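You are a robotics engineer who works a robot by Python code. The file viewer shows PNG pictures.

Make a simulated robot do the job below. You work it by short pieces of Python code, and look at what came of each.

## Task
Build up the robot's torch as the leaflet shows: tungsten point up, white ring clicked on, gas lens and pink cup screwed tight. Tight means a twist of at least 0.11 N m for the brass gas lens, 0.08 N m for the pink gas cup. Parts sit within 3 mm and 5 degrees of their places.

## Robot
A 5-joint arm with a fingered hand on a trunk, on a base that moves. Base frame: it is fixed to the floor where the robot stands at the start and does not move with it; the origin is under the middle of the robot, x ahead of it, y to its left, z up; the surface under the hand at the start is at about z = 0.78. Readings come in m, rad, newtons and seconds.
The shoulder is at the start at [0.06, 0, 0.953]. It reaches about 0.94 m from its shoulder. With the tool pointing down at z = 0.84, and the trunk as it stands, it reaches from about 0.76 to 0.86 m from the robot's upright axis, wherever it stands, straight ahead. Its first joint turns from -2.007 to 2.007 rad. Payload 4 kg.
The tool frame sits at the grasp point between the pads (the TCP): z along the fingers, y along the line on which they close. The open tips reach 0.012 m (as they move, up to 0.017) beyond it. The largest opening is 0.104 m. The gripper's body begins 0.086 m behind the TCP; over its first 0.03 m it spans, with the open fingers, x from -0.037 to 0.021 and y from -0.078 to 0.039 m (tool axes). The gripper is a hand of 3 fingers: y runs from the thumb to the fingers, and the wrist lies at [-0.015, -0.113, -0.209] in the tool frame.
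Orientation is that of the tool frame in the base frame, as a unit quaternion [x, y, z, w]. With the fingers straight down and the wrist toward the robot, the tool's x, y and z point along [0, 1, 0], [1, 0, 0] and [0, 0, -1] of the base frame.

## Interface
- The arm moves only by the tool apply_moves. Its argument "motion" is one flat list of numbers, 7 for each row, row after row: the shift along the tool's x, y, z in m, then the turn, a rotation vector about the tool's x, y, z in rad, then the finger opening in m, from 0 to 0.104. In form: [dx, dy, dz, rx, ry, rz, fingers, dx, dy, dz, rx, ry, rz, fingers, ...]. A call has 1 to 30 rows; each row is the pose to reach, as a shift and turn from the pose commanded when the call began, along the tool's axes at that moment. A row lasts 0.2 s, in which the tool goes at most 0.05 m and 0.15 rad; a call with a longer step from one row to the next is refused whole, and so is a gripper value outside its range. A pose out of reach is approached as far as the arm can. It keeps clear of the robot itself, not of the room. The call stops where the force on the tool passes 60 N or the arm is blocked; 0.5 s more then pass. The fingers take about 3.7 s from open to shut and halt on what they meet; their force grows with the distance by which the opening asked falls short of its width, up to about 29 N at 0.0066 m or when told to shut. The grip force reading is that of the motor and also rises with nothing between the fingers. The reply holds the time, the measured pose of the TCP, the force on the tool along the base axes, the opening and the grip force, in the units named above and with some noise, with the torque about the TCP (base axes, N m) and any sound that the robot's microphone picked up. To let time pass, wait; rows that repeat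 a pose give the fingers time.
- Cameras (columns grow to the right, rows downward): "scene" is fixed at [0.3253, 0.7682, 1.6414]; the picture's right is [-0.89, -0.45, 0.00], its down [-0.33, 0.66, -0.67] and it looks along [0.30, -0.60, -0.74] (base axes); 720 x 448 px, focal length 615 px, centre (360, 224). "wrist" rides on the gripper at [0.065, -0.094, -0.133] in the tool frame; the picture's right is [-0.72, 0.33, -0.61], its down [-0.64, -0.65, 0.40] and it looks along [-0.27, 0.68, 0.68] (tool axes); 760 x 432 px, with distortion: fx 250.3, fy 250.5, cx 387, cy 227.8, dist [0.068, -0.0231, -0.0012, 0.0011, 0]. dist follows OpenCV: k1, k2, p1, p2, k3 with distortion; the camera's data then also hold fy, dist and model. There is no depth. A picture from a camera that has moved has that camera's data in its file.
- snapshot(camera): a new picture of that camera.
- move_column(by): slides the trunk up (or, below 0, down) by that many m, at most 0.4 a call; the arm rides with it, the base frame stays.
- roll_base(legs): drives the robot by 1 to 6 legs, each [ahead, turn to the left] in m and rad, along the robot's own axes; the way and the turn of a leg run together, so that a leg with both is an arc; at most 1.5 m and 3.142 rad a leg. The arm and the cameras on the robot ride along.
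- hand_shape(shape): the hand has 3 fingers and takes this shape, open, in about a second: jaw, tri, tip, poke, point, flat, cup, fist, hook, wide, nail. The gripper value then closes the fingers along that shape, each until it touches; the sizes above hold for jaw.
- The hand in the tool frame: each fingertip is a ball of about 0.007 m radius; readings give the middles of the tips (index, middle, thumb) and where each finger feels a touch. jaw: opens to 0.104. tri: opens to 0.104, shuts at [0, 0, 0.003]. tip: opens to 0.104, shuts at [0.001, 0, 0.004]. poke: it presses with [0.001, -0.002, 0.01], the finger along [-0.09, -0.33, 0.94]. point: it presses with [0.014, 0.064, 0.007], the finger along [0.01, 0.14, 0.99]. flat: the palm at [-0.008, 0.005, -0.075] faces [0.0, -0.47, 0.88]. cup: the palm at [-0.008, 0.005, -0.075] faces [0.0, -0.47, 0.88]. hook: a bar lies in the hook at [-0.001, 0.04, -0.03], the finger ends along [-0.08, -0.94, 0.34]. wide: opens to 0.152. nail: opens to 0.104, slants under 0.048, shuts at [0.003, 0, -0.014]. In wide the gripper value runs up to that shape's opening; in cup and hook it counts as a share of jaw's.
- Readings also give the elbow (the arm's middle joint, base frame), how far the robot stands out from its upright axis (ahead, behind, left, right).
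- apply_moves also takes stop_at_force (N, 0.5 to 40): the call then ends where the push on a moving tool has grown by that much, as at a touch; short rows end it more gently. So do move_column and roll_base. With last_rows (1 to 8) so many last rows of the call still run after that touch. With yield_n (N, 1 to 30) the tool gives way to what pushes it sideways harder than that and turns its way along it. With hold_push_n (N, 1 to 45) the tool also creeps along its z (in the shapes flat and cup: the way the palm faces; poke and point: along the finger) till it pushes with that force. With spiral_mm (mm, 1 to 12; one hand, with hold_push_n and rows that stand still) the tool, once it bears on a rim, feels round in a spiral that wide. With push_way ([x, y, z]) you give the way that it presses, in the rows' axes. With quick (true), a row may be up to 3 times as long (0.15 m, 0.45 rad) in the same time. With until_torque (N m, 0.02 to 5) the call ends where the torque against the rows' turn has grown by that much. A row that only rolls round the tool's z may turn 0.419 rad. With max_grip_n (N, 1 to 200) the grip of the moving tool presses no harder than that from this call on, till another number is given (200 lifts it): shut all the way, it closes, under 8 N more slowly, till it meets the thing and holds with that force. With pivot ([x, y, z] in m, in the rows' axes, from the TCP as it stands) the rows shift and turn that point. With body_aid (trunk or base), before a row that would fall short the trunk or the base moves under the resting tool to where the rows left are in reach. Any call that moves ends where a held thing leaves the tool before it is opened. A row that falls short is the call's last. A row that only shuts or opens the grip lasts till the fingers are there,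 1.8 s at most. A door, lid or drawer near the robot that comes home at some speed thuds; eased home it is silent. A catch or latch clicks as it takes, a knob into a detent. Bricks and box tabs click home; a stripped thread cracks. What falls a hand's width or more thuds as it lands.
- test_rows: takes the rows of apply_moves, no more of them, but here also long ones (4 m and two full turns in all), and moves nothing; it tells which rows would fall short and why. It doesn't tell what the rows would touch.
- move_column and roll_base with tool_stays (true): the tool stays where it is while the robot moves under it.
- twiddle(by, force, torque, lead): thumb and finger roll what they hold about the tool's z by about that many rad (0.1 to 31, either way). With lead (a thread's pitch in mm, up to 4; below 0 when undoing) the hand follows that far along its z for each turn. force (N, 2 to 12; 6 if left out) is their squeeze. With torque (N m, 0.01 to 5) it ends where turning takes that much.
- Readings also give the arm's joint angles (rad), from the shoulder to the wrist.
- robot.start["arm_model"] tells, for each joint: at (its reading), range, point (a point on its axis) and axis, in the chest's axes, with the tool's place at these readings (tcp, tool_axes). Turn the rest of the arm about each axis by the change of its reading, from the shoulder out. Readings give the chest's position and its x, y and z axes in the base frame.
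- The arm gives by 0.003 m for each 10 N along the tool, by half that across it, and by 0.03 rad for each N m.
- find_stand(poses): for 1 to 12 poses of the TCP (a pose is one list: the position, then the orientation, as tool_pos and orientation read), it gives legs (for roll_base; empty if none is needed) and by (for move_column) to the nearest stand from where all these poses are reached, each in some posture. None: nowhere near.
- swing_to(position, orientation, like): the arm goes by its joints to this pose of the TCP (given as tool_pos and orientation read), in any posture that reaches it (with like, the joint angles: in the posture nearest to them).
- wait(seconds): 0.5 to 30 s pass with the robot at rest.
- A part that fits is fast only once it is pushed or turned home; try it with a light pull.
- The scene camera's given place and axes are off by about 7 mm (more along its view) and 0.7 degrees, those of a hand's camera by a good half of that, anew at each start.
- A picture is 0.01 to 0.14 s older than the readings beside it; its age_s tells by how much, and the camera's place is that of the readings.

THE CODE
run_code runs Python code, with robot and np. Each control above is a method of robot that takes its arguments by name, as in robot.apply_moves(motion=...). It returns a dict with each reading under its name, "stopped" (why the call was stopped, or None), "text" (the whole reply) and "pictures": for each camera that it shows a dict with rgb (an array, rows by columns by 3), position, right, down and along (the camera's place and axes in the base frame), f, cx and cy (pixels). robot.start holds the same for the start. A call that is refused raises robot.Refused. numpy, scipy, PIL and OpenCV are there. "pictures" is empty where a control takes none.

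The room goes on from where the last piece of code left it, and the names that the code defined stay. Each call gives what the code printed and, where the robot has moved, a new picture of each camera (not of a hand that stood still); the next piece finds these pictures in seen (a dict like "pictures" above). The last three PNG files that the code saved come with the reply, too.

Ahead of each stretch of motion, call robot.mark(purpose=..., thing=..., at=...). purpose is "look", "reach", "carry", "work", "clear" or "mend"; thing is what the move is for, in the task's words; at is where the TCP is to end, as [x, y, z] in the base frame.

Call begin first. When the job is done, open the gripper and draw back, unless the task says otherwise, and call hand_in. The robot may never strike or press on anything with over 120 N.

Request:
begin()

```text
The code runs in /workdir/runs/start0.
time_s: 0.0
tool_pos: [0.5498, 0.0223, 1.1098]
orientation: [0.705, 0.709, 0.002, -0.002]
wrist_force: [0.2, 0.0, -0.3]
ft_torque: [-0.04, -0.03, 0.03]
finger_gap: 0.1036
grip_force: 0.1
shape: jaw
fingertips: [[0.0065, 0.0578, 0.003], [-0.0105, 0.0589, 0.0041], [0.0001, -0.0589, 0.0016]]
joint angles: [-0.016, -0.049, 0.0, 1.656, 0.0, 0.888, 0.012]
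elbow: [0.0822, -0.0014, 1.2959]
trunk travel left (down, up): [-0.466, 0.524]
robot x, y, heading: [0.0024, 0.0023, 0.001]
stands out: [0.626, 0.286, 0.326, 0.326]
chest position: [-0.0002, -0.0005, 0.9534]
chest axes: [[1.0, 0.0, 0.0], [0.0, 1.0, -0.0001], [0.0, 0.0001, 1.0]]
at 0 s; pictures: scene, wrist
```

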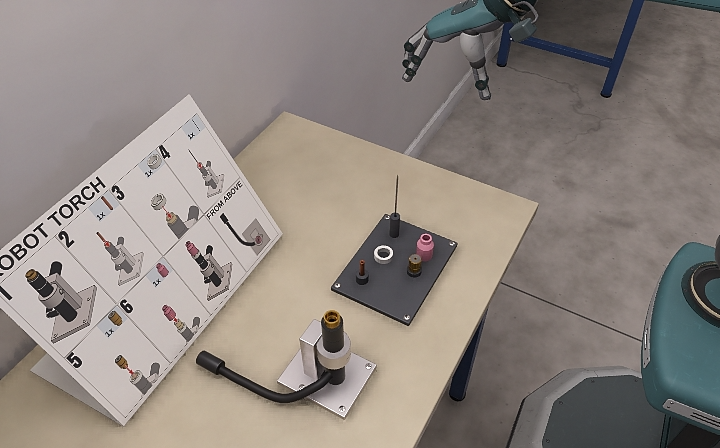

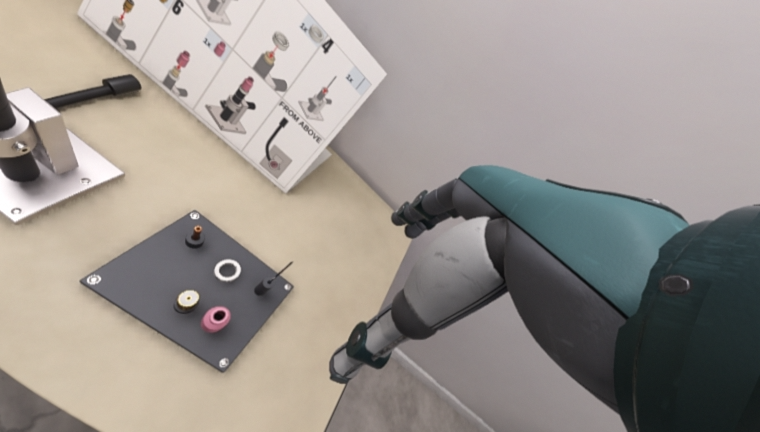

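```python
from PIL import Image
import cv2, json
S=robot.start
print(S.keys())
for k,v in S.items():
    if k!='pictures': print(k, v)
for c,p in S['pictures'].items():
    print(c,{k:(v if k!='rgb' else v.shape) for k,v in p.items()})
def crop(p,box,s,name):
    im=Image.fromarray(p['rgb'] if isinstance(p,dict) else p).crop(box)
    im=im.resize((int(im.width*s),int(im.height*s)),Image.LANCZOS); im.save(name)
sc=S['pictures']['scene']; wr=S['pictures']['wrist']
crop(sc,(0,80,300,430),4,'a.png')
crop(sc,(310,160,480,340),7,'b.png')
crop(wr,(60,0,400,210),4,'c.png')
```

```text
dict_keys(['stopped', 'text', 'time_s', 'tool_pos', 'orientation', 'wrist_force', 'ft_torque', 'finger_gap', 'grip_force', 'shape', 'fingertips', 'joint angles', 'elbow', 'trunk travel left (down, up)', 'robot x, y, heading', 'stands out', 'chest position', 'chest axes', 'pictures', 'arm_model'])
stopped None
text time_s: 0.0
tool_pos: [0.5498, 0.0223, 1.1098]
orientation: [0.705, 0.709, 0.002, -0.002]
wrist_force: [0.2, 0.0, -0.3]
ft_torque: [-0.04, -0.03, 0.03]
finger_gap: 0.1036
grip_force: 0.1
shape: jaw
fingertips: [[0.0065, 0.0578, 0.003], [-0.0105, 0.0589, 0.0041], [0.0001, -0.0589, 0.0016]]
joint angles: [-0.016, -0.049, 0.0, 1.656, 0.0, 0.888, 0.012]
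elbow: [0.0822, -0.0014, 1.2959]
trunk travel left (down, up): [-0.466, 0.524]
robot x, y, heading: [0.0024, 0.0023, 0.001]
stands out: [0.626, 0.286, 0.326, 0.326]
chest position: [-0.0002, -0.0005, 0.9534]
chest axes: [[1.0, 0.0, 0.0], [0.0, 1.0, -0.0001], [0.0, 0.0001, 1.0]]
time_s 0.0
tool_pos [0.5498, 0.0223, 1.1098]
orientation [0.705, 0.709, 0.002, -0.002]
wrist_force [0.2, 0.0, -0.3]
ft_torque [-0.04, -0.03, 0.03]
finger_gap 0.1036
grip_force 0.1
shape jaw
fingertips [[0.0065, 0.0578, 0.003], [-0.0105, 0.0589, 0.0041], [0.0001, -0.0589, 0.0016]]
joint angles [-0.016, -0.049, 0.0, 1.656, 0.0, 0.888, 0.012]
elbow [0.0822, -0.0014, 1.2959]
trunk travel left (down, up) [-0.466, 0.524]
robot x, y, heading [0.0024, 0.0023, 0.001]
stands out [0.626, 0.286, 0.326, 0.326]
chest position [-0.0002, -0.0005, 0.9534]
chest axes [[1.0, 0.0, 0.0], [0.0, 1.0, -0.0001], [0.0, 0.0001, 1.0]]
arm_model {'at': [-0.01553, -0.04939, 0.0, 1.65719, 0.0, 0.88802, 0.01274], 'range': [[-1.95477, 1.95477], [-0.31416, 2.70526], [0.0, 0.0], [0.03491, 2.56563], [0.0, 0.0], [-2.00713, 2.00713], [-3.00197, 3.00197]], 'point': [[0.06, -0.0001, -0.0999], [0.06, -0.0001, 0.0001], [0.055, -0.0002, 0.1018], [0.0806, 0.0002, 0.3409], [0.1954, 0.002, 0.374], [0.4363, 0.0057, 0.3651], [0.4784, 0.0064, 0.3092]], 'axis': [[0.0, 0.0001, -1.0], [-0.0156, 0.9999, 0.0001], [0.0, 0.0, 0.0], [-0.0156, 0.9999, 0.0001], [0.0, 0.0, 0.0], [-0.0156, 0.9999, 0.0001], [0.6017, 0.0094, -0.7987]], 'slides': [False, False, False, False, False, False, False], 'tcp': [0.5497, 0.0231, 0.156], 'tool_axes': [[-0.0054, 1.0, 0.0077], [1.0, 0.0054, -0.0001], [-0.0002, 0.0077, -1.0]]}
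scene {'position': array([0.3253, 0.7682, 1.6414]), 'right': array([-0.8933, -0.4494,  0.    ]), 'down': array([-0.3322,  0.6603, -0.6735]), 'along': array([ 0.3027, -0.6017, -0.7392]), 'f': 615.4, 'cx': 360.0, 'cy': 224.0, 'age_s': 0.074, 'rgb': (448, 720, 3)}
wrist {'position': array([0.4542, 0.087 , 1.2439]), 'right': array([ 0.331 , -0.7213,  0.6084]), 'down': array([-0.6487, -0.6421, -0.4084]), 'along': array([ 0.6853, -0.2595, -0.6805]), 'f': 250.3, 'cx': 387.0, 'cy': 227.8, 'fy': 250.5, 'dist': array([ 0.068 , -0.0231, -0.0012,  0.0011,  0.    ]), 'model': 'radial', 'age_s': 0.072, 'rgb': (432, 760, 3)}
at 0 s; pictures: a.png, b.png, c.png
```

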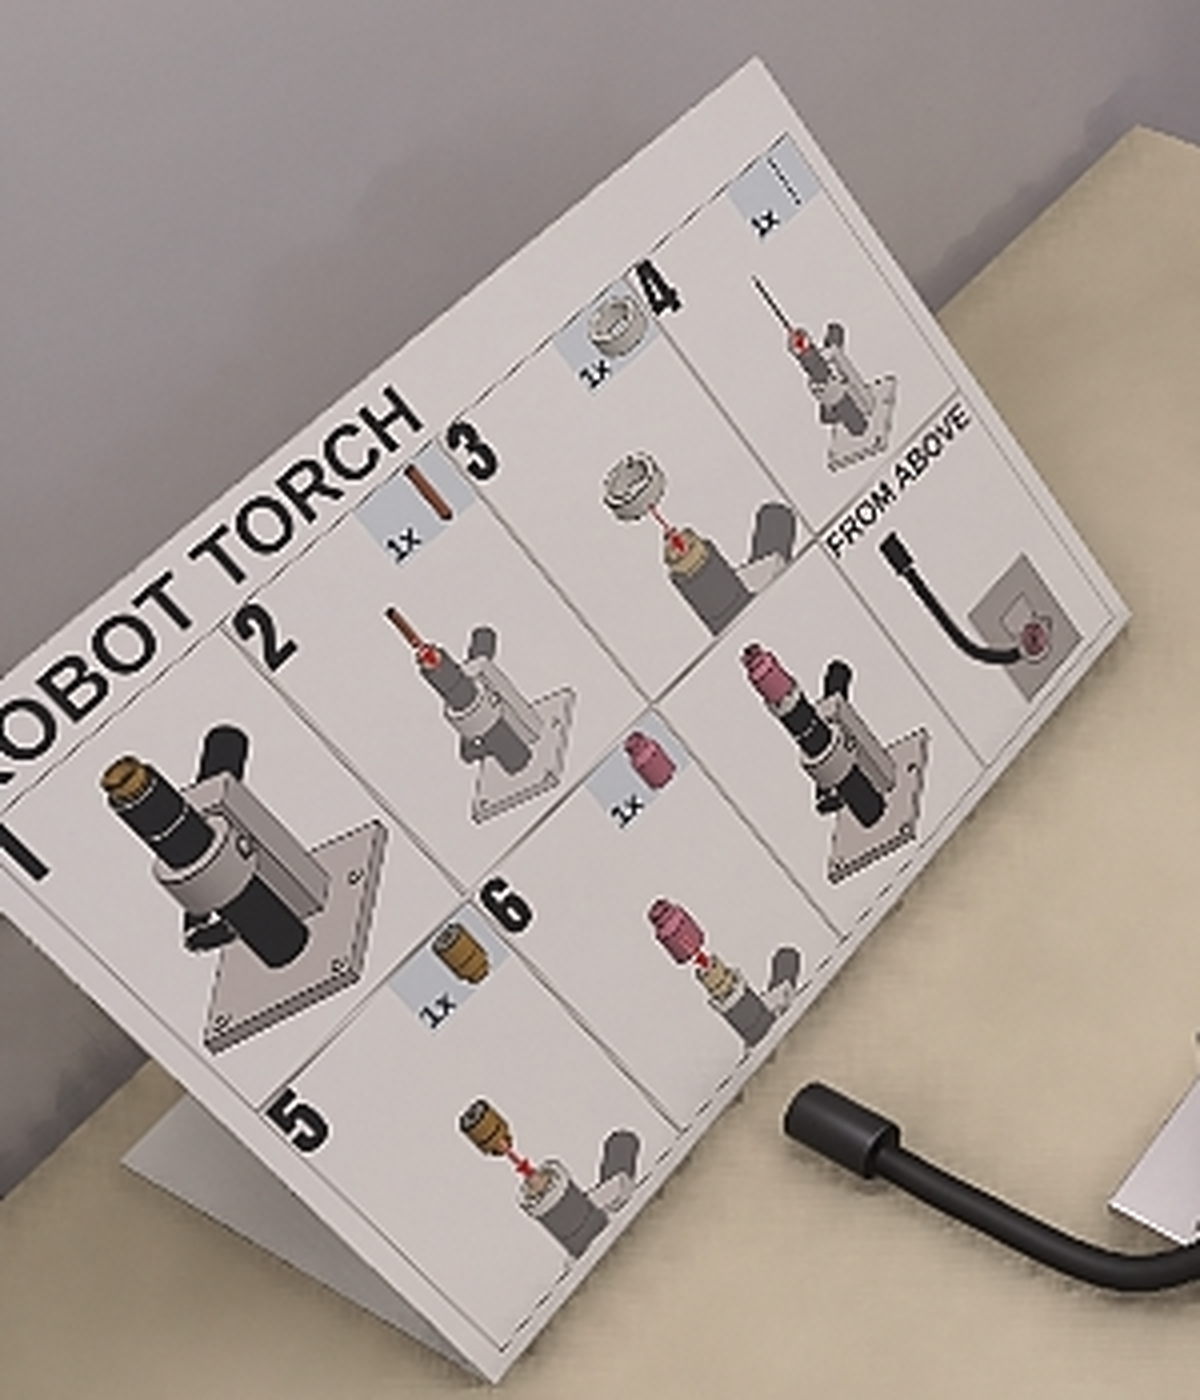

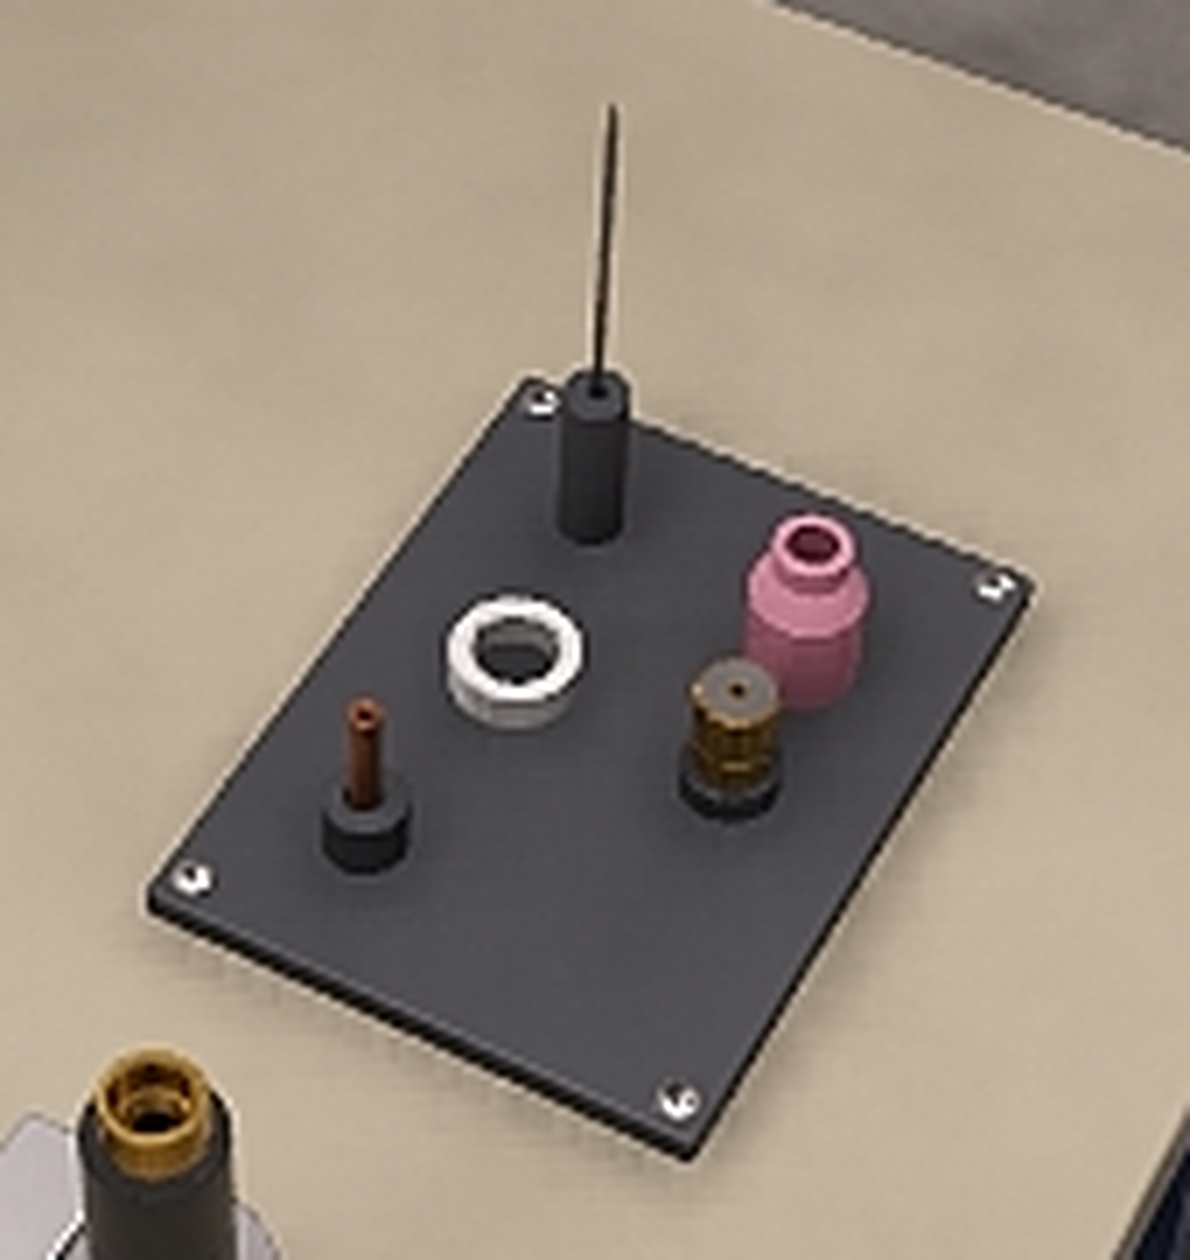

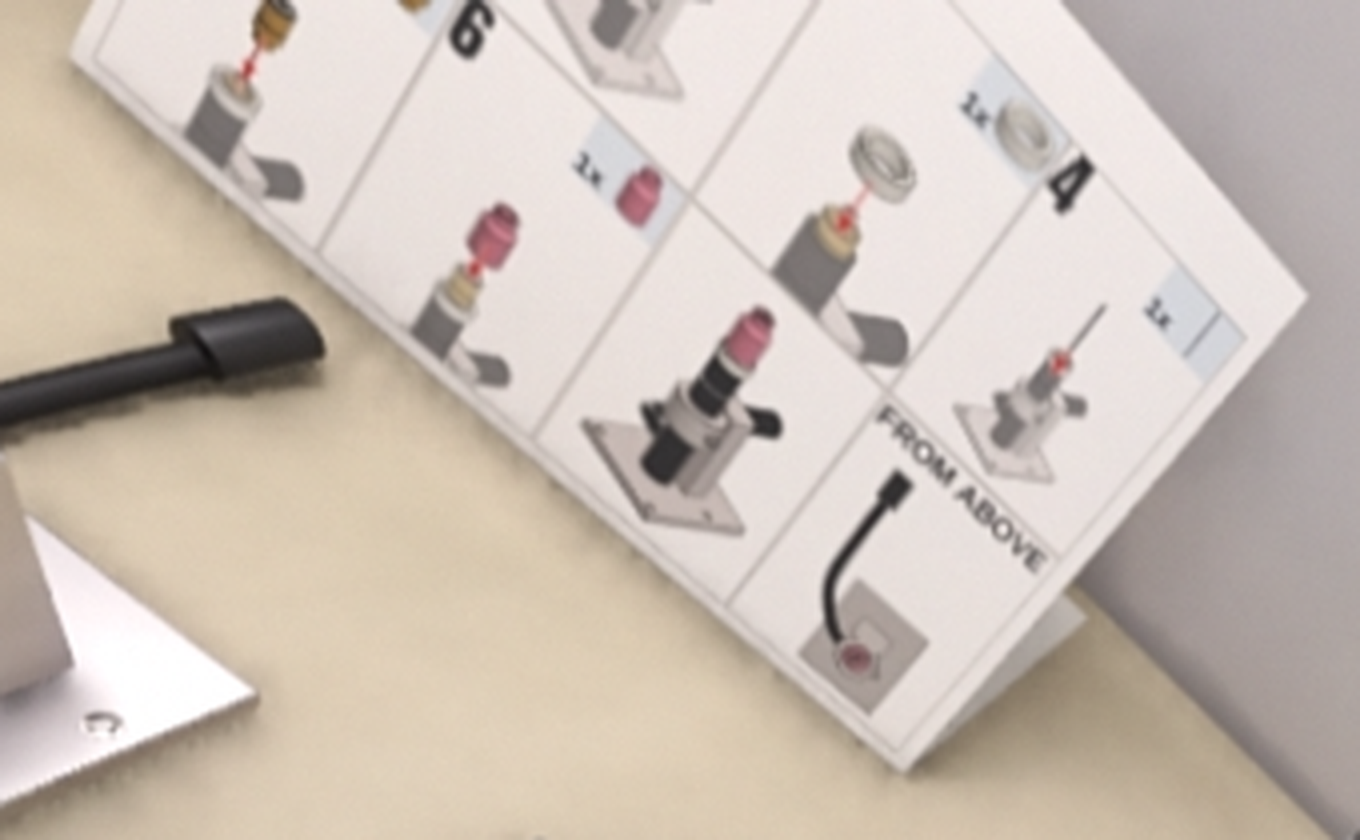

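```python
def avg(cam,n=8):
    L=[]
    for i in range(n):
        r=robot.snapshot(camera=cam); p=r['pictures'][cam]; L.append(p)
    q=dict(L[-1]); q['rgbf']=np.mean([l['rgb'].astype(float) for l in L],0); q['rgb']=np.clip(q['rgbf']+.5,0,255).astype(np.uint8)
    for k in ['position','right','down','along']: q[k]=np.mean([l[k] for l in L],0)
    q['r']={k:v for k,v in r.items() if k!='pictures'}
    return q
sc0=avg('scene',12); wr0=avg('wrist',12)
print(sc0['r'])
print({k:v for k,v in wr0.items() if k not in('rgb','rgbf','r')})
crop(sc0,(345,165,445,295),10,'a.png')
crop(sc0,(270,295,390,425),9,'b.png')
crop(wr0,(150,200,310,350),8,'c.png')
```

```text
{'stopped': None, 'text': 'taken', 'taken': ''}
{'position': array([0.4542, 0.087 , 1.2439]), 'right': array([ 0.331 , -0.7213,  0.6084]), 'down': array([-0.6487, -0.6421, -0.4084]), 'along': array([ 0.6853, -0.2595, -0.6805]), 'f': 250.3, 'cx': 387.0, 'cy': 227.8, 'fy': 250.5, 'dist': array([ 0.068 , -0.0231, -0.0012,  0.0011,  0.    ]), 'model': 'radial', 'age_s': 0.072}
at 0 s; pictures: a.png, b.png, c.png
```

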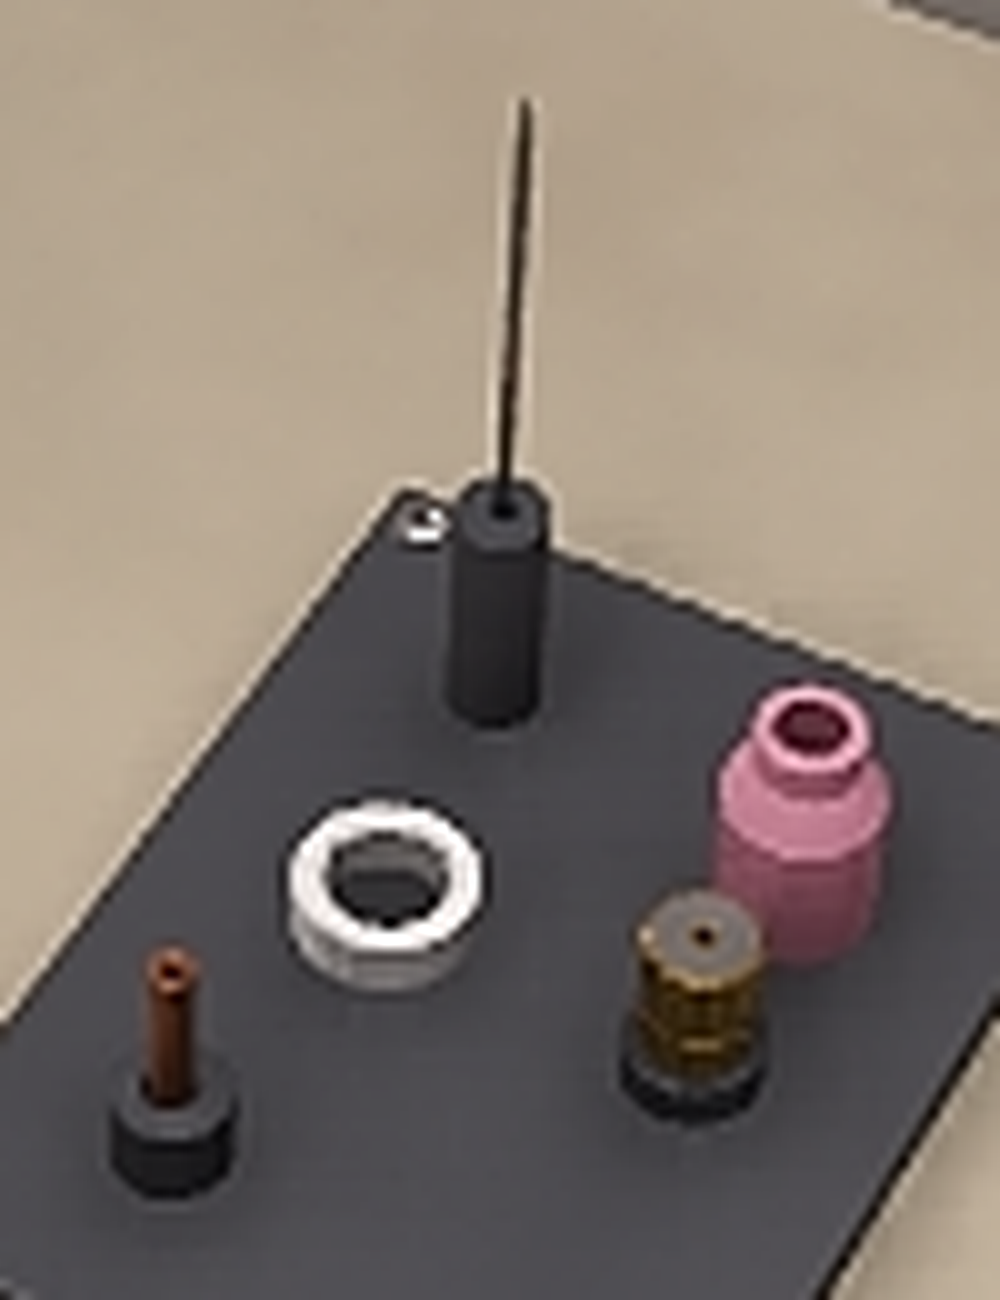

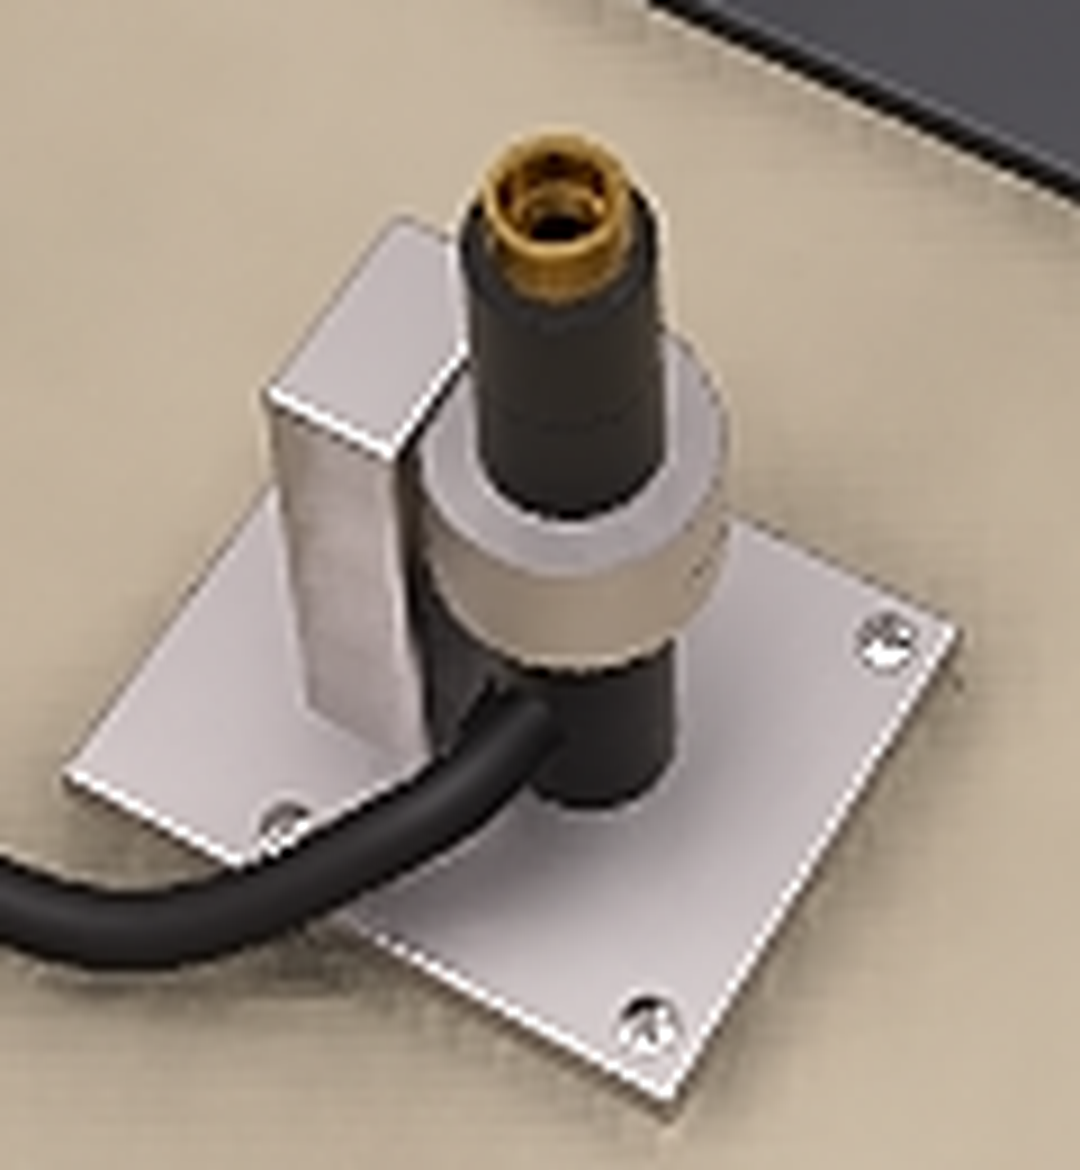

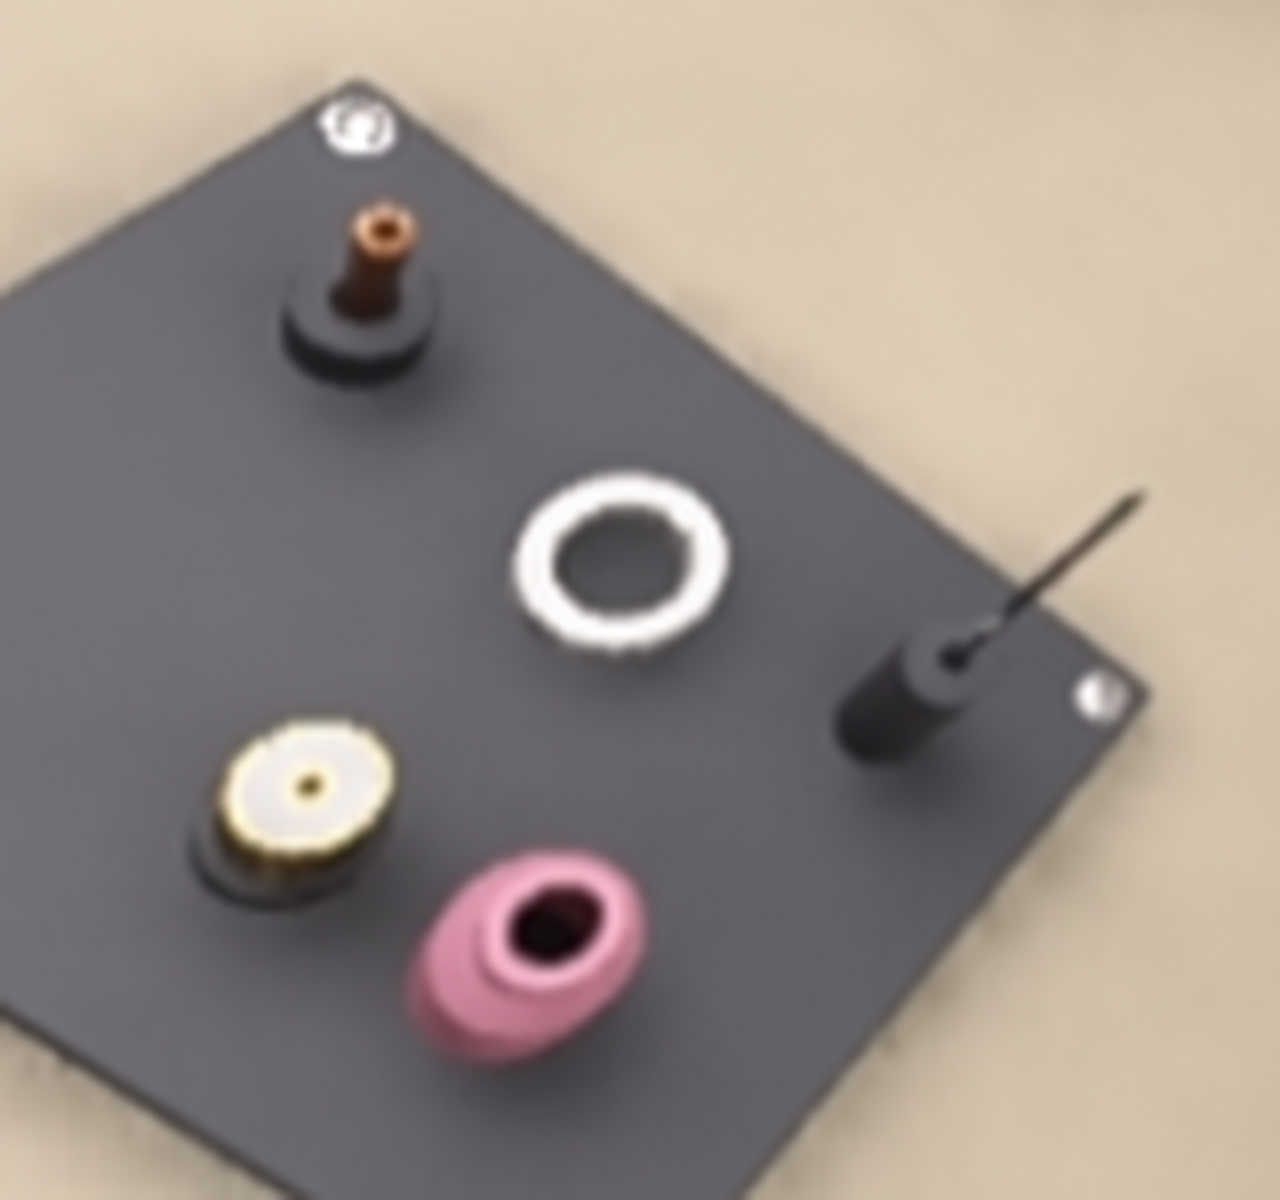

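```python
from scipy.spatial.transform import Rotation as Rot
from scipy.optimize import least_squares
np.set_printoptions(precision=4,suppress=True,linewidth=150)
def camR(p):
    M=np.array([p['right'],p['down'],p['along']],float).T
    u,s,vt=np.linalg.svd(M); return u@vt
def Kmat(p): return np.array([[p['f'],0,p['cx']],[0,p.get('fy',p['f']),p['cy']],[0,0,1.]])
def ray(p,uv):
    d=p.get('dist',np.zeros(5))
    xy=cv2.undistortPointsIter(np.array([[uv]],float),Kmat(p),np.array(d,float),None,None,(3,100,1e-10))[0,0]
    v=camR(p)@np.array([xy[0],xy[1],1]); return np.array(p['position'],float),v/np.linalg.norm(v)
def proj(p,X):
    X=np.atleast_2d(np.array(X,float)); c=(X-p['position'])@camR(p)
    x=c[:,0]/c[:,2]; y=c[:,1]/c[:,2]; k1,k2,p1,p2,k3=p.get('dist',np.zeros(5))
    r2=x*x+y*y; g=1+k1*r2+k2*r2**2+k3*r2**3
    xd=x*g+2*p1*x*y+p2*(r2+2*x*x); yd=y*g+p1*(r2+2*y*y)+2*p2*x*y
    return np.c_[p['f']*xd+p['cx'],p.get('fy',p['f'])*yd+p['cy']]
def onz(p,uv,z):
    o,v=ray(p,uv); return o+v*(z-o[2])/v[2]
def tri(obs):
    A=np.zeros((3,3));b=np.zeros(3);R=[]
    for p,uv in obs:
        o,v=ray(p,uv);M=np.eye(3)-np.outer(v,v);A+=M;b+=M@o;R.append((o,M))
    X=np.linalg.solve(A,b); return X,[round(float(np.linalg.norm(M@(X-o))),4) for o,M in R]
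sa=lambda x,y:(345+x/10,165+y/10); sb=lambda x,y:(270+x/9,295+y/9); s7=lambda x,y:(310+x/7,160+y/7); wc=lambda x,y:(150+x/8,200+y/8)
F0={'collet':(sa(172,970),wc(385,230)),'ring':(sa(386,879),wc(622,561)),'lens':(sa(703,935),wc(309,786)),'cup':(sa(811,727),wc(556,925)),
'wtip':(sa(526,98),wc(1143,491)),'whold':(sa(503,512),wc(954,657)),'s1':(s7(193,878),wc(358,126)),'s2':(sa(422,522),wc(1101,695)),'s3':(s7(995,585),(224,363)),'s4':(s7(678,1100),(94,280.5))}
for k,(a,b) in F0.items(): print(k,*tri([(sc0,a),(wr0,b)]))
crop(wr0,(0,60,150,230),7,'a.png')
crop(wr0,(70,260,250,380),7,'b.png')
print(robot.start['arm_model'])
```

```text
collet [0.6147 0.1847 0.8315] [0.0, 0.0]
ring [0.6036 0.1204 0.7919] [0.0003, 0.0003]
lens [0.5406 0.1273 0.8184] [0.0006, 0.0006]
cup [0.5394 0.084  0.8291] [0.0006, 0.0006]
wtip [0.6092 0.0623 0.9317] [0.0005, 0.0005]
whold [0.609  0.0625 0.8304] [0.0001, 0.0001]
s1 [0.6475 0.2147 0.7822] [0.0003, 0.0003]
s2 [0.6385 0.0295 0.7817] [0.0003, 0.0003]
s3 [0.5039 0.0364 0.7824] [0.0003, 0.0003]
s4 [0.5132 0.2208 0.7823] [0.0005, 0.0005]
{'at': [-0.01553, -0.04939, 0.0, 1.65719, 0.0, 0.88802, 0.01274], 'range': [[-1.95477, 1.95477], [-0.31416, 2.70526], [0.0, 0.0], [0.03491, 2.56563], [0.0, 0.0], [-2.00713, 2.00713], [-3.00197, 3.00197]], 'point': [[0.06, -0.0001, -0.0999], [0.06, -0.0001, 0.0001], [0.055, -0.0002, 0.1018], [0.0806, 0.0002, 0.3409], [0.1954, 0.002, 0.374], [0.4363, 0.0057, 0.3651], [0.4784, 0.0064, 0.3092]], 'axis': [[0.0, 0.0001, -1.0], [-0.0156, 0.9999, 0.0001], [0.0, 0.0, 0.0], [-0.0156, 0.9999, 0.0001], [0.0, 0.0, 0.0], [-0.0156, 0.9999, 0.0001], [0.6017, 0.0094, -0.7987]], 'slides': [False, False, False, False, False, False, False], 'tcp': [0.5497, 0.0231, 0.156], 'tool_axes': [[-0.0054, 1.0, 0.0077], [1.0, 0.0054, -0.0001], [-0.0002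, 0.0077, -1.0]]}
at 0 s; pictures: a.png, b.png
```

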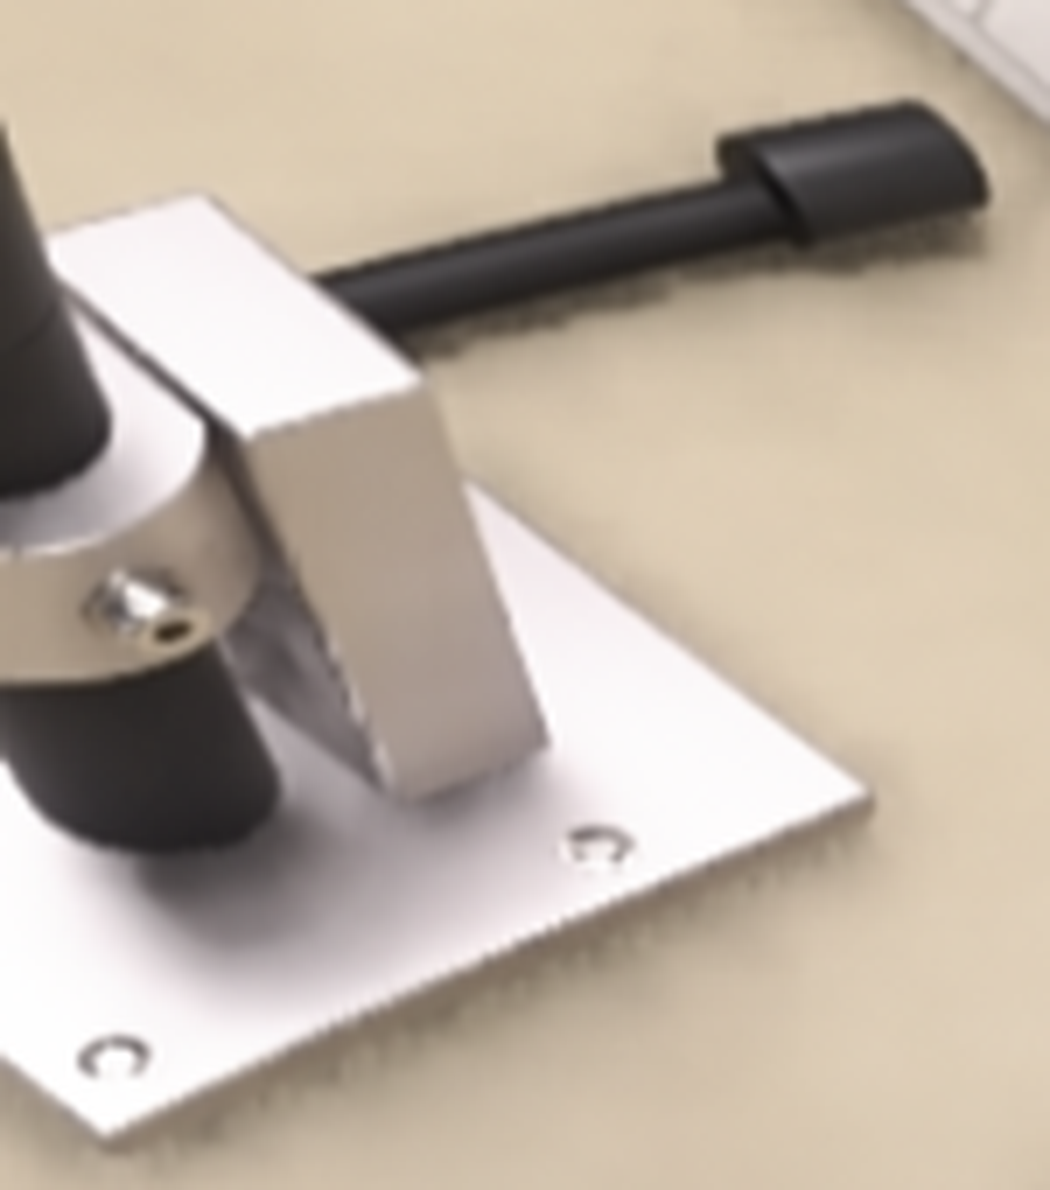

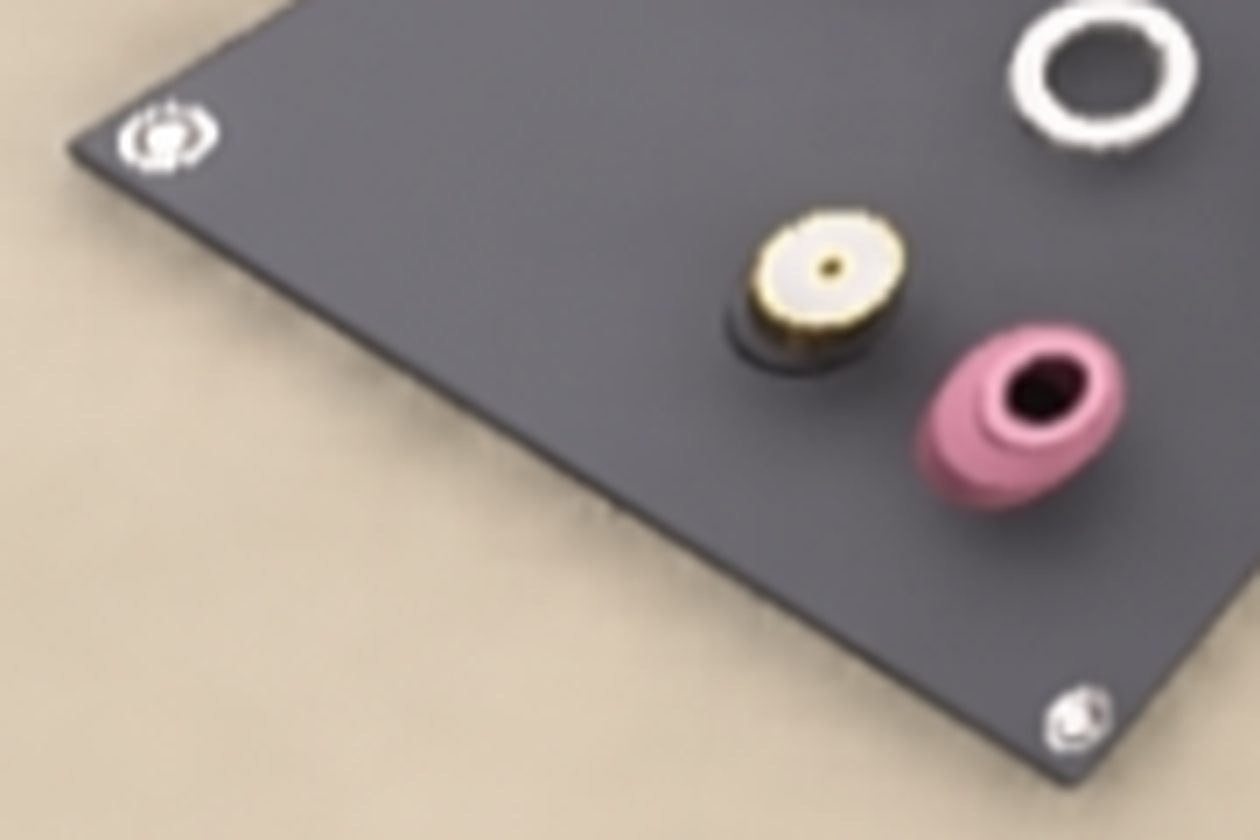

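```python
wa=lambda x,y:(x/7,60+y/7)
F0['s3']=(s7(995,585),(70+1077/7,260+720/7)); F0['s4']=(s7(678,1100),(70+167/7,260+137/7))
F0['t1']=(sb(886,643),wa(113,1062)); F0['tc1']=(sb(962,625),wa(107,1137)); F0['p1']=(sb(402,216),wa(426,379)); F0['p2']=(sb(266,396),wa(199,192))
for k in ['s3','s4','t1','tc1','p1','p2']: print(k,*tri([(sc0,F0[k][0]),(wr0,F0[k][1])]))
print('torch foot',onz(sc0,sb(598,750),0.783),onz(wr0,wa(160,775),0.783))
for z in [0.9,0.91,0.92,0.93]: print(onz(sc0,sb(553,193),z))
AM=robot.start['arm_model']
def FK(q):
    P=np.array(AM['tcp']); R=np.array(AM['tool_axes']).T
    for i in [6,5,3,1,0]:
        a=np.array(AM['axis'][i]);a/=np.linalg.norm(a); Q=Rot.from_rotvec(a*(q[i]-AM['at'][i])).as_matrix(); c=np.array(AM['point'][i])
        P=c+Q@(P-c);R=Q@R
    return P,R
def IK(P,chest,zdir=(0,0,-1)):
    idx=[0,1,3,5,6]
    def f(x):
        q=np.zeros(7);q[idx]=x;p,R=FK(q);return np.r_[p+chest-P,0.3*(R[:,2]-np.array(zdir))]
    s=least_squares(f,np.array(AM['at'])[idx]+[0,.3,0,0,0]);q=np.zeros(7);q[idx]=s.x
    return q,FK(q)[1],s.cost
for dz in [0.1,0.15,0.2,0.25,0.3,0.35]:
    print(dz)
    for P in [(0.6,0.12,0.79),(0.54,0.084,0.81),(0.56,0.36,0.92),(0.56,0.36,1.1),(0.61,0.06,1.05)]:
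        q,R,c=IK(np.array(P),np.array([0,0,0.9534+dz])); print('  ',P,q,round(c,8),np.arctan2(R[1,1],R[0,1]))
crop(wr0,(310,150,520,400),5,'a.png'); crop(sc0,(390,0,550,110),7,'b.png')
```

```text
s3 [0.5038 0.0367 0.7828] [0.0002, 0.0002]
s4 [0.5134 0.2214 0.7832] [0.0001, 0.0001]
t1 [0.5302 0.3316 0.7825] [0.0, 0.0]
tc1 [0.5207 0.322  0.7814] [0.0005, 0.0005]
p1 [0.6112 0.3486 0.8835] [0.0007, 0.0007]
p2 [0.6134 0.3875 0.883 ] [0.0002, 0.0002]
torch foot [0.565  0.3722 0.783 ] [0.5699 0.3709 0.783 ]
[0.5849 0.3433 0.9   ]
[0.5814 0.349  0.91  ]
[0.5779 0.3547 0.92  ]
[0.5744 0.3605 0.93  ]
0.1
   (0.6, 0.12, 0.79) [-0.1914  0.6737  0.      1.9824  0.     -0.1604 -0.0001] 0.0 0.1914732076399935
   (0.54, 0.084, 0.81) [-0.1423  0.5148  0.      2.2222  0.     -0.2413 -0.0001] 0.0 0.14237644729475615
   (0.56, 0.36, 0.92) [-0.5995  0.5355  0.      1.7259  0.      0.2343 -0.    ] 0.0 0.5995821130796332
   (0.56, 0.36, 1.1) [-0.5995  0.3438  0.      1.476   0.      0.6759 -0.    ] 0.0 0.5996062379450199
   (0.61, 0.06, 1.05) [-0.0814  0.1986  0.      1.8192  0.      0.4779 -0.0001] 0.0 0.08152118806067343
0.15
   (0.6, 0.12, 0.79) [-0.1914  0.8012  0.      1.9493  0.     -0.2548 -0.0001] 0.0 0.19146433031920504
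   (0.54, 0.084, 0.81) [-0.1423  0.6595  0.      2.1955  0.     -0.3593 -0.0001] 0.0 0.14236628482329602
   (0.56, 0.36, 0.92) [-0.5995  0.6231  0.      1.7468  0.      0.1259 -0.    ] 0.0 0.5995754115961108
   (0.56, 0.36, 1.1) [-0.5995  0.3753  0.      1.5741  0.      0.5464 -0.    ] 0.0 0.5995995366746867
   (0.61, 0.06, 1.05) [-0.0814  0.257   0.      1.8936  0.      0.3452 -0.0001] 0.0 0.08151217678421446
0.2
   (0.6, 0.12, 0.79) [-0.1914  0.934   0.      1.8957  0.     -0.3339 -0.0001] 0.0 0.1914554530865285
   (0.54, 0.084, 0.81) [-0.1423  0.8086  0.      2.1471  0.     -0.4599 -0.0001] 0.0 0.14235612252763863
   (0.56, 0.36, 0.92) [-0.5995  0.7223  0.      1.747   0.      0.0264 -0.    ] 0.0 0.5995687101734775
   (0.56, 0.36, 1.1) [-0.5995  0.4243  0.      1.6495  0.      0.422  -0.    ] 0.0 0.5995928353429192
   (0.61, 0.06, 1.05) [-0.0814  0.333   0.      1.9478  0.      0.215  -0.0001] 0.0 0.0815031654916912
0.25
   (0.6, 0.12, 0.79) [-0.1914  1.0701  0.      1.8218  0.     -0.3962 -0.0001] 0.0 0.19144657556605416
   (0.54, 0.084, 0.81) [-0.1423  0.9585  0.      2.078   0.     -0.5408 -0.0001] 0.0 0.14234596009570782
   (0.56, 0.36, 0.92) [-0.5995  0.8314  0.      1.7268  0.     -0.0624 -0.    ] 0.0 0.5995620103755969
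   (0.56, 0.36, 1.1) [-0.5995  0.4894  0.      1.7035  0.      0.3029 -0.    ] 0.0 0.5995861339482037
   (0.61, 0.06, 1.05) [-0.0814  0.4252  0.      1.9815  0.      0.0891 -0.0001] 0.0 0.08149415416172963
0.3
   (0.6, 0.12, 0.79) [-0.1913  1.2087  0.      1.7276  0.     -0.4406 -0.0001] 0.0 0.1914376981440539
   (0.54, 0.084, 0.81) [-0.1422  1.1073  0.      1.9893  0.     -0.6009 -0.0001] 0.0 0.1423357976323341
   (0.56, 0.36, 0.92) [-0.5995  0.9484  0.      1.6859  0.     -0.1385 -0.    ] 0.0 0.5995553067233766
   (0.56, 0.36, 1.1) [-0.5995  0.569   0.      1.7367  0.      0.19   -0.    ] 0.0 0.5995794324908629
   (0.61, 0.06, 1.05) [-0.0814  0.5315  0.      1.9943  0.     -0.0301 -0.0001] 0.0 0.08148514285495782
0.35
   (0.6, 0.12, 0.79) [-0.1913  1.3498  0.      1.6121  0.     -0.4661 -0.0001] 0.0 0.1914288206869291
   (0.54, 0.084, 0.81) [-0.1422  1.2543  0.      1.8815  0.     -0.6401 -0.0001] 0.0 0.14232563514131288
   (0.56, 0.36, 0.92) [-0.5995  1.0719  0.      1.624   0.     -0.2001 -0.    ] 0.0 0.5995486049767131
   (0.56, 0.36, 1.1) [-0.5995  0.6615  0.      1.7493  0.      0.0849 -0.    ] 0.0 0.5995727310007765
   (0.61, 0.06, 1.05) [-0.0814  0.6492  0.      1.9862  0.     -0.1397 -0.0001] 0.0 0.08147613151648009
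at 0 s; pictures: a.png, b.png
```

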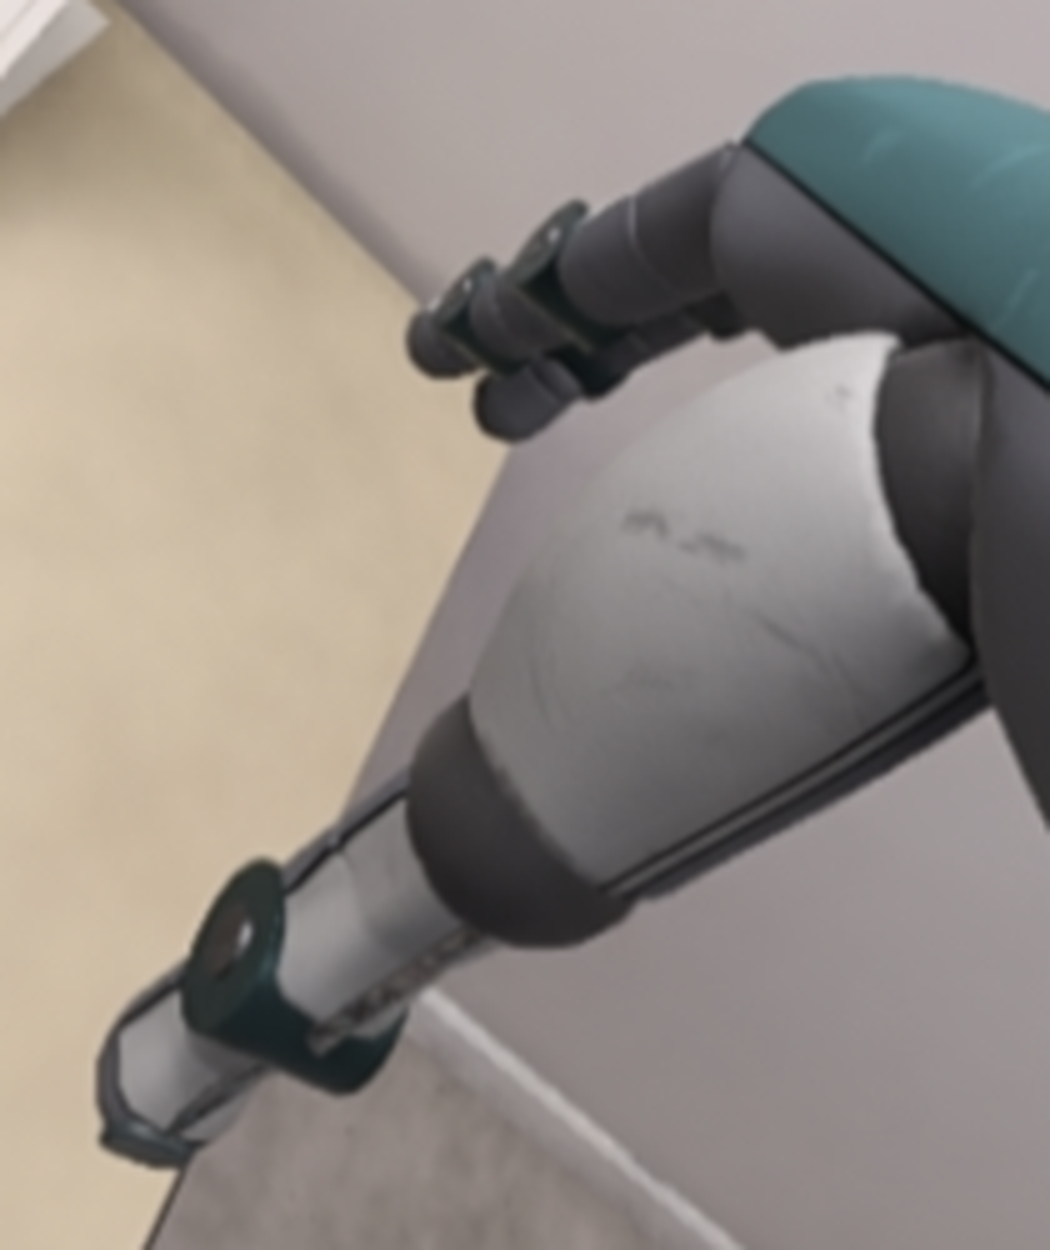

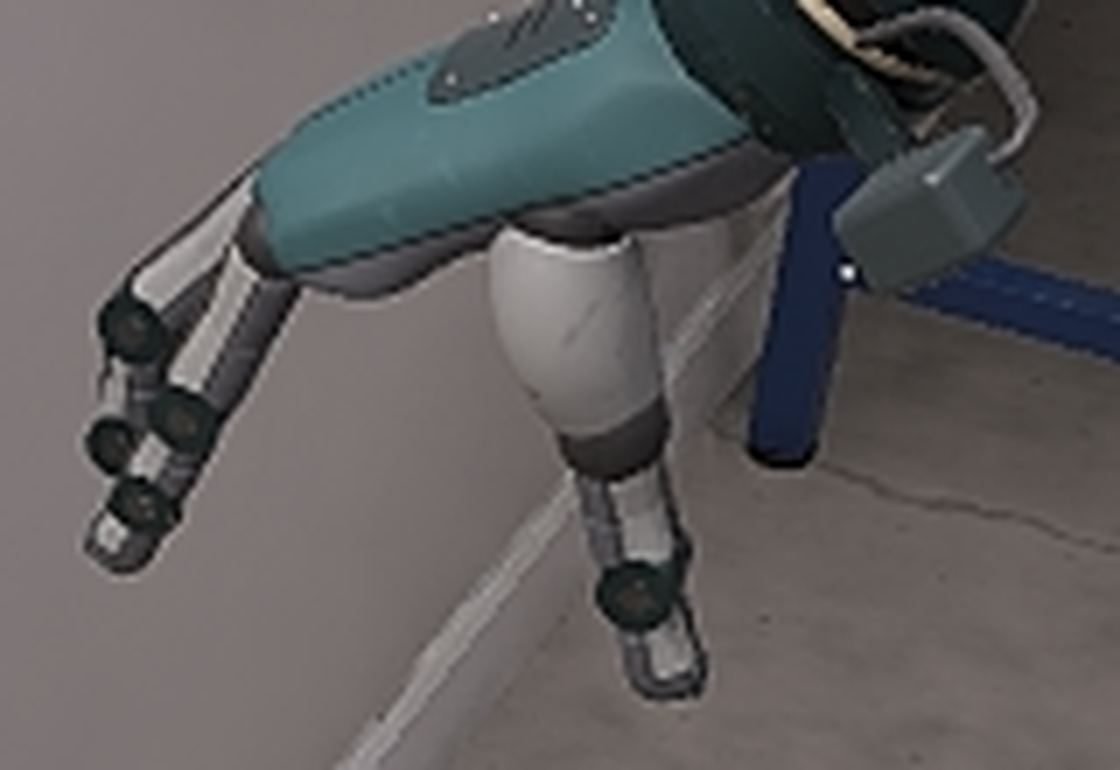

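```python
SH=np.array([0.0598,-0.0006]); OFF=0.0150
def Rdown(P):
    d=np.array(P[:2])-SH; th=np.arctan2(d[1],d[0])-np.arcsin(OFF/np.linalg.norm(d))
    c,s=np.cos(th),np.sin(th); return np.array([[-s,c,0],[c,s,0],[0,0,-1.]]).T
for P in [(0.6,0.12,0.79),(0.56,0.36,0.92)]:
    R=Rdown(P); print(np.arctan2(R[1,1],R[0,1]),np.linalg.det(R))
OFF=0.0157
for P in [(0.6,0.12,0.79),(0.56,0.36,0.92)]:
    R=Rdown(P); print(np.arctan2(R[1,1],R[0,1]),np.linalg.det(R))
last=robot.start
def pose(r=None):
    r=r or last; return np.array(r['tool_pos']),Rot.from_quat(r['orientation']).as_matrix()
def rows_for(Ps,gs,P0,R0,Rs=None):
    m=[]
    for i,(P,g) in enumerate(zip(Ps,gs)):
        R=Rdown(P) if Rs is None else Rs[i]
        m+=list(R0.T@(np.array(P)-P0))+list(Rot.from_matrix(R0.T@R).as_rotvec())+[g]
    return [float(x) for x in m]
P0,R0=pose()
for P in [(0.6147,0.1847,0.83),(0.6036,0.1204,0.795),(0.5406,0.1273,0.815),(0.5394,0.084,0.81),(0.609,0.0625,0.92),(0.609,0.0625,1.05),(0.568,0.371,0.94),(0.568,0.371,1.15)]:
    print(P,robot.test_rows(motion=rows_for([P],[0.05],P0,R0))['text'], IK(np.array(P),np.array([0,0,0.9534]))[0])
print(proj(wr0,[P0+R0@np.array(t) for t in last['fingertips']]))
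print(proj(sc0,[P0+R0@np.array(t) for t in last['fingertips']]))
print(R0.T@(wr0['position']-P0), R0.T@camR(wr0))
```

```text
0.1925450902165253 1.0
0.6002950100833866 1.0
0.19127992038393785 1.0
0.5991594552594343 0.9999999999999999
(0.6147, 0.1847, 0.83) every row is in reach
fingertips at the last pose, as now bent (base frame): [[0.668, 0.209, 0.827], [0.674, 0.193, 0.826], [0.558, 0.169, 0.828]] [-0.2956  0.4427  0.      1.8453  0.      0.2077 -0.0001]
(0.6036, 0.1204, 0.795) every row is in reach
fingertips at the last pose, as now bent (base frame): [[0.659, 0.139, 0.792], [0.663, 0.122, 0.791], [0.545, 0.111, 0.793]] [-0.1909  0.443   0.      1.9707  0.      0.0821 -0.0001]
(0.5406, 0.1273, 0.815) every row is in reach
fingertips at the last pose, as now bent (base frame): [[0.596, 0.148, 0.812], [0.6, 0.131, 0.811], [0.483, 0.115, 0.813]] [-0.2286  0.2681  0.      2.1715  0.      0.0561 -0.0001]
(0.5394, 0.084, 0.81) every row is in reach
fingertips at the last pose, as now bent (base frame): [[0.596, 0.1, 0.807], [0.599, 0.083, 0.806], [0.481, 0.077, 0.808]] [-0.1425  0.2554  0.      2.21    0.      0.0303 -0.0001]
(0.609, 0.0625, 0.92) every row is in reach
fingertips at the last pose, as now bent (base frame): [[0.666, 0.075, 0.917], [0.669, 0.058, 0.916], [0.55, 0.059, 0.918]] [-0.0861  0.2295  0.      1.8688  0.      0.3973 -0.0001]
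(0.609, 0.0625, 1.05) every row is in reach
fingertips at the last pose, as now bent (base frame): [[0.666, 0.074, 1.047], [0.669, 0.058, 1.046], [0.55, 0.058, 1.048]] [-0.0861  0.1363  0.      1.6108  0.      0.7486 -0.0001]
(0.568, 0.371, 0.94) every row is in reach
fingertips at the last pose, as now bent (base frame): [[0.612, 0.41, 0.937], [0.623, 0.397, 0.936], [0.519, 0.339, 0.938]] [-0.6068  0.4209  0.      1.5355  0.      0.5393 -0.    ]
(0.568, 0.371, 1.15) every row is in reach
fingertips at the last pose, as now bent (base frame): [[0.612, 0.41, 1.147], [0.623, 0.396, 1.146], [0.52, 0.338, 1.148]] [-0.6068  0.4373  0.      0.9127  0.      1.1457 -0.    ]
[[397.6866 220.3311]
 [411.0091 232.6664]
 [342.3575 366.8722]]
[[413.2034  76.5147]
 [416.8657  71.2191]
 [489.1079  94.0745]]
[ 0.066  -0.0952 -0.1337] [[-0.7197 -0.6408 -0.2672]
 [ 0.3269 -0.6524  0.6838]
 [-0.6125  0.4048  0.679 ]]
at 0 s; pictures: scene, wrist
```

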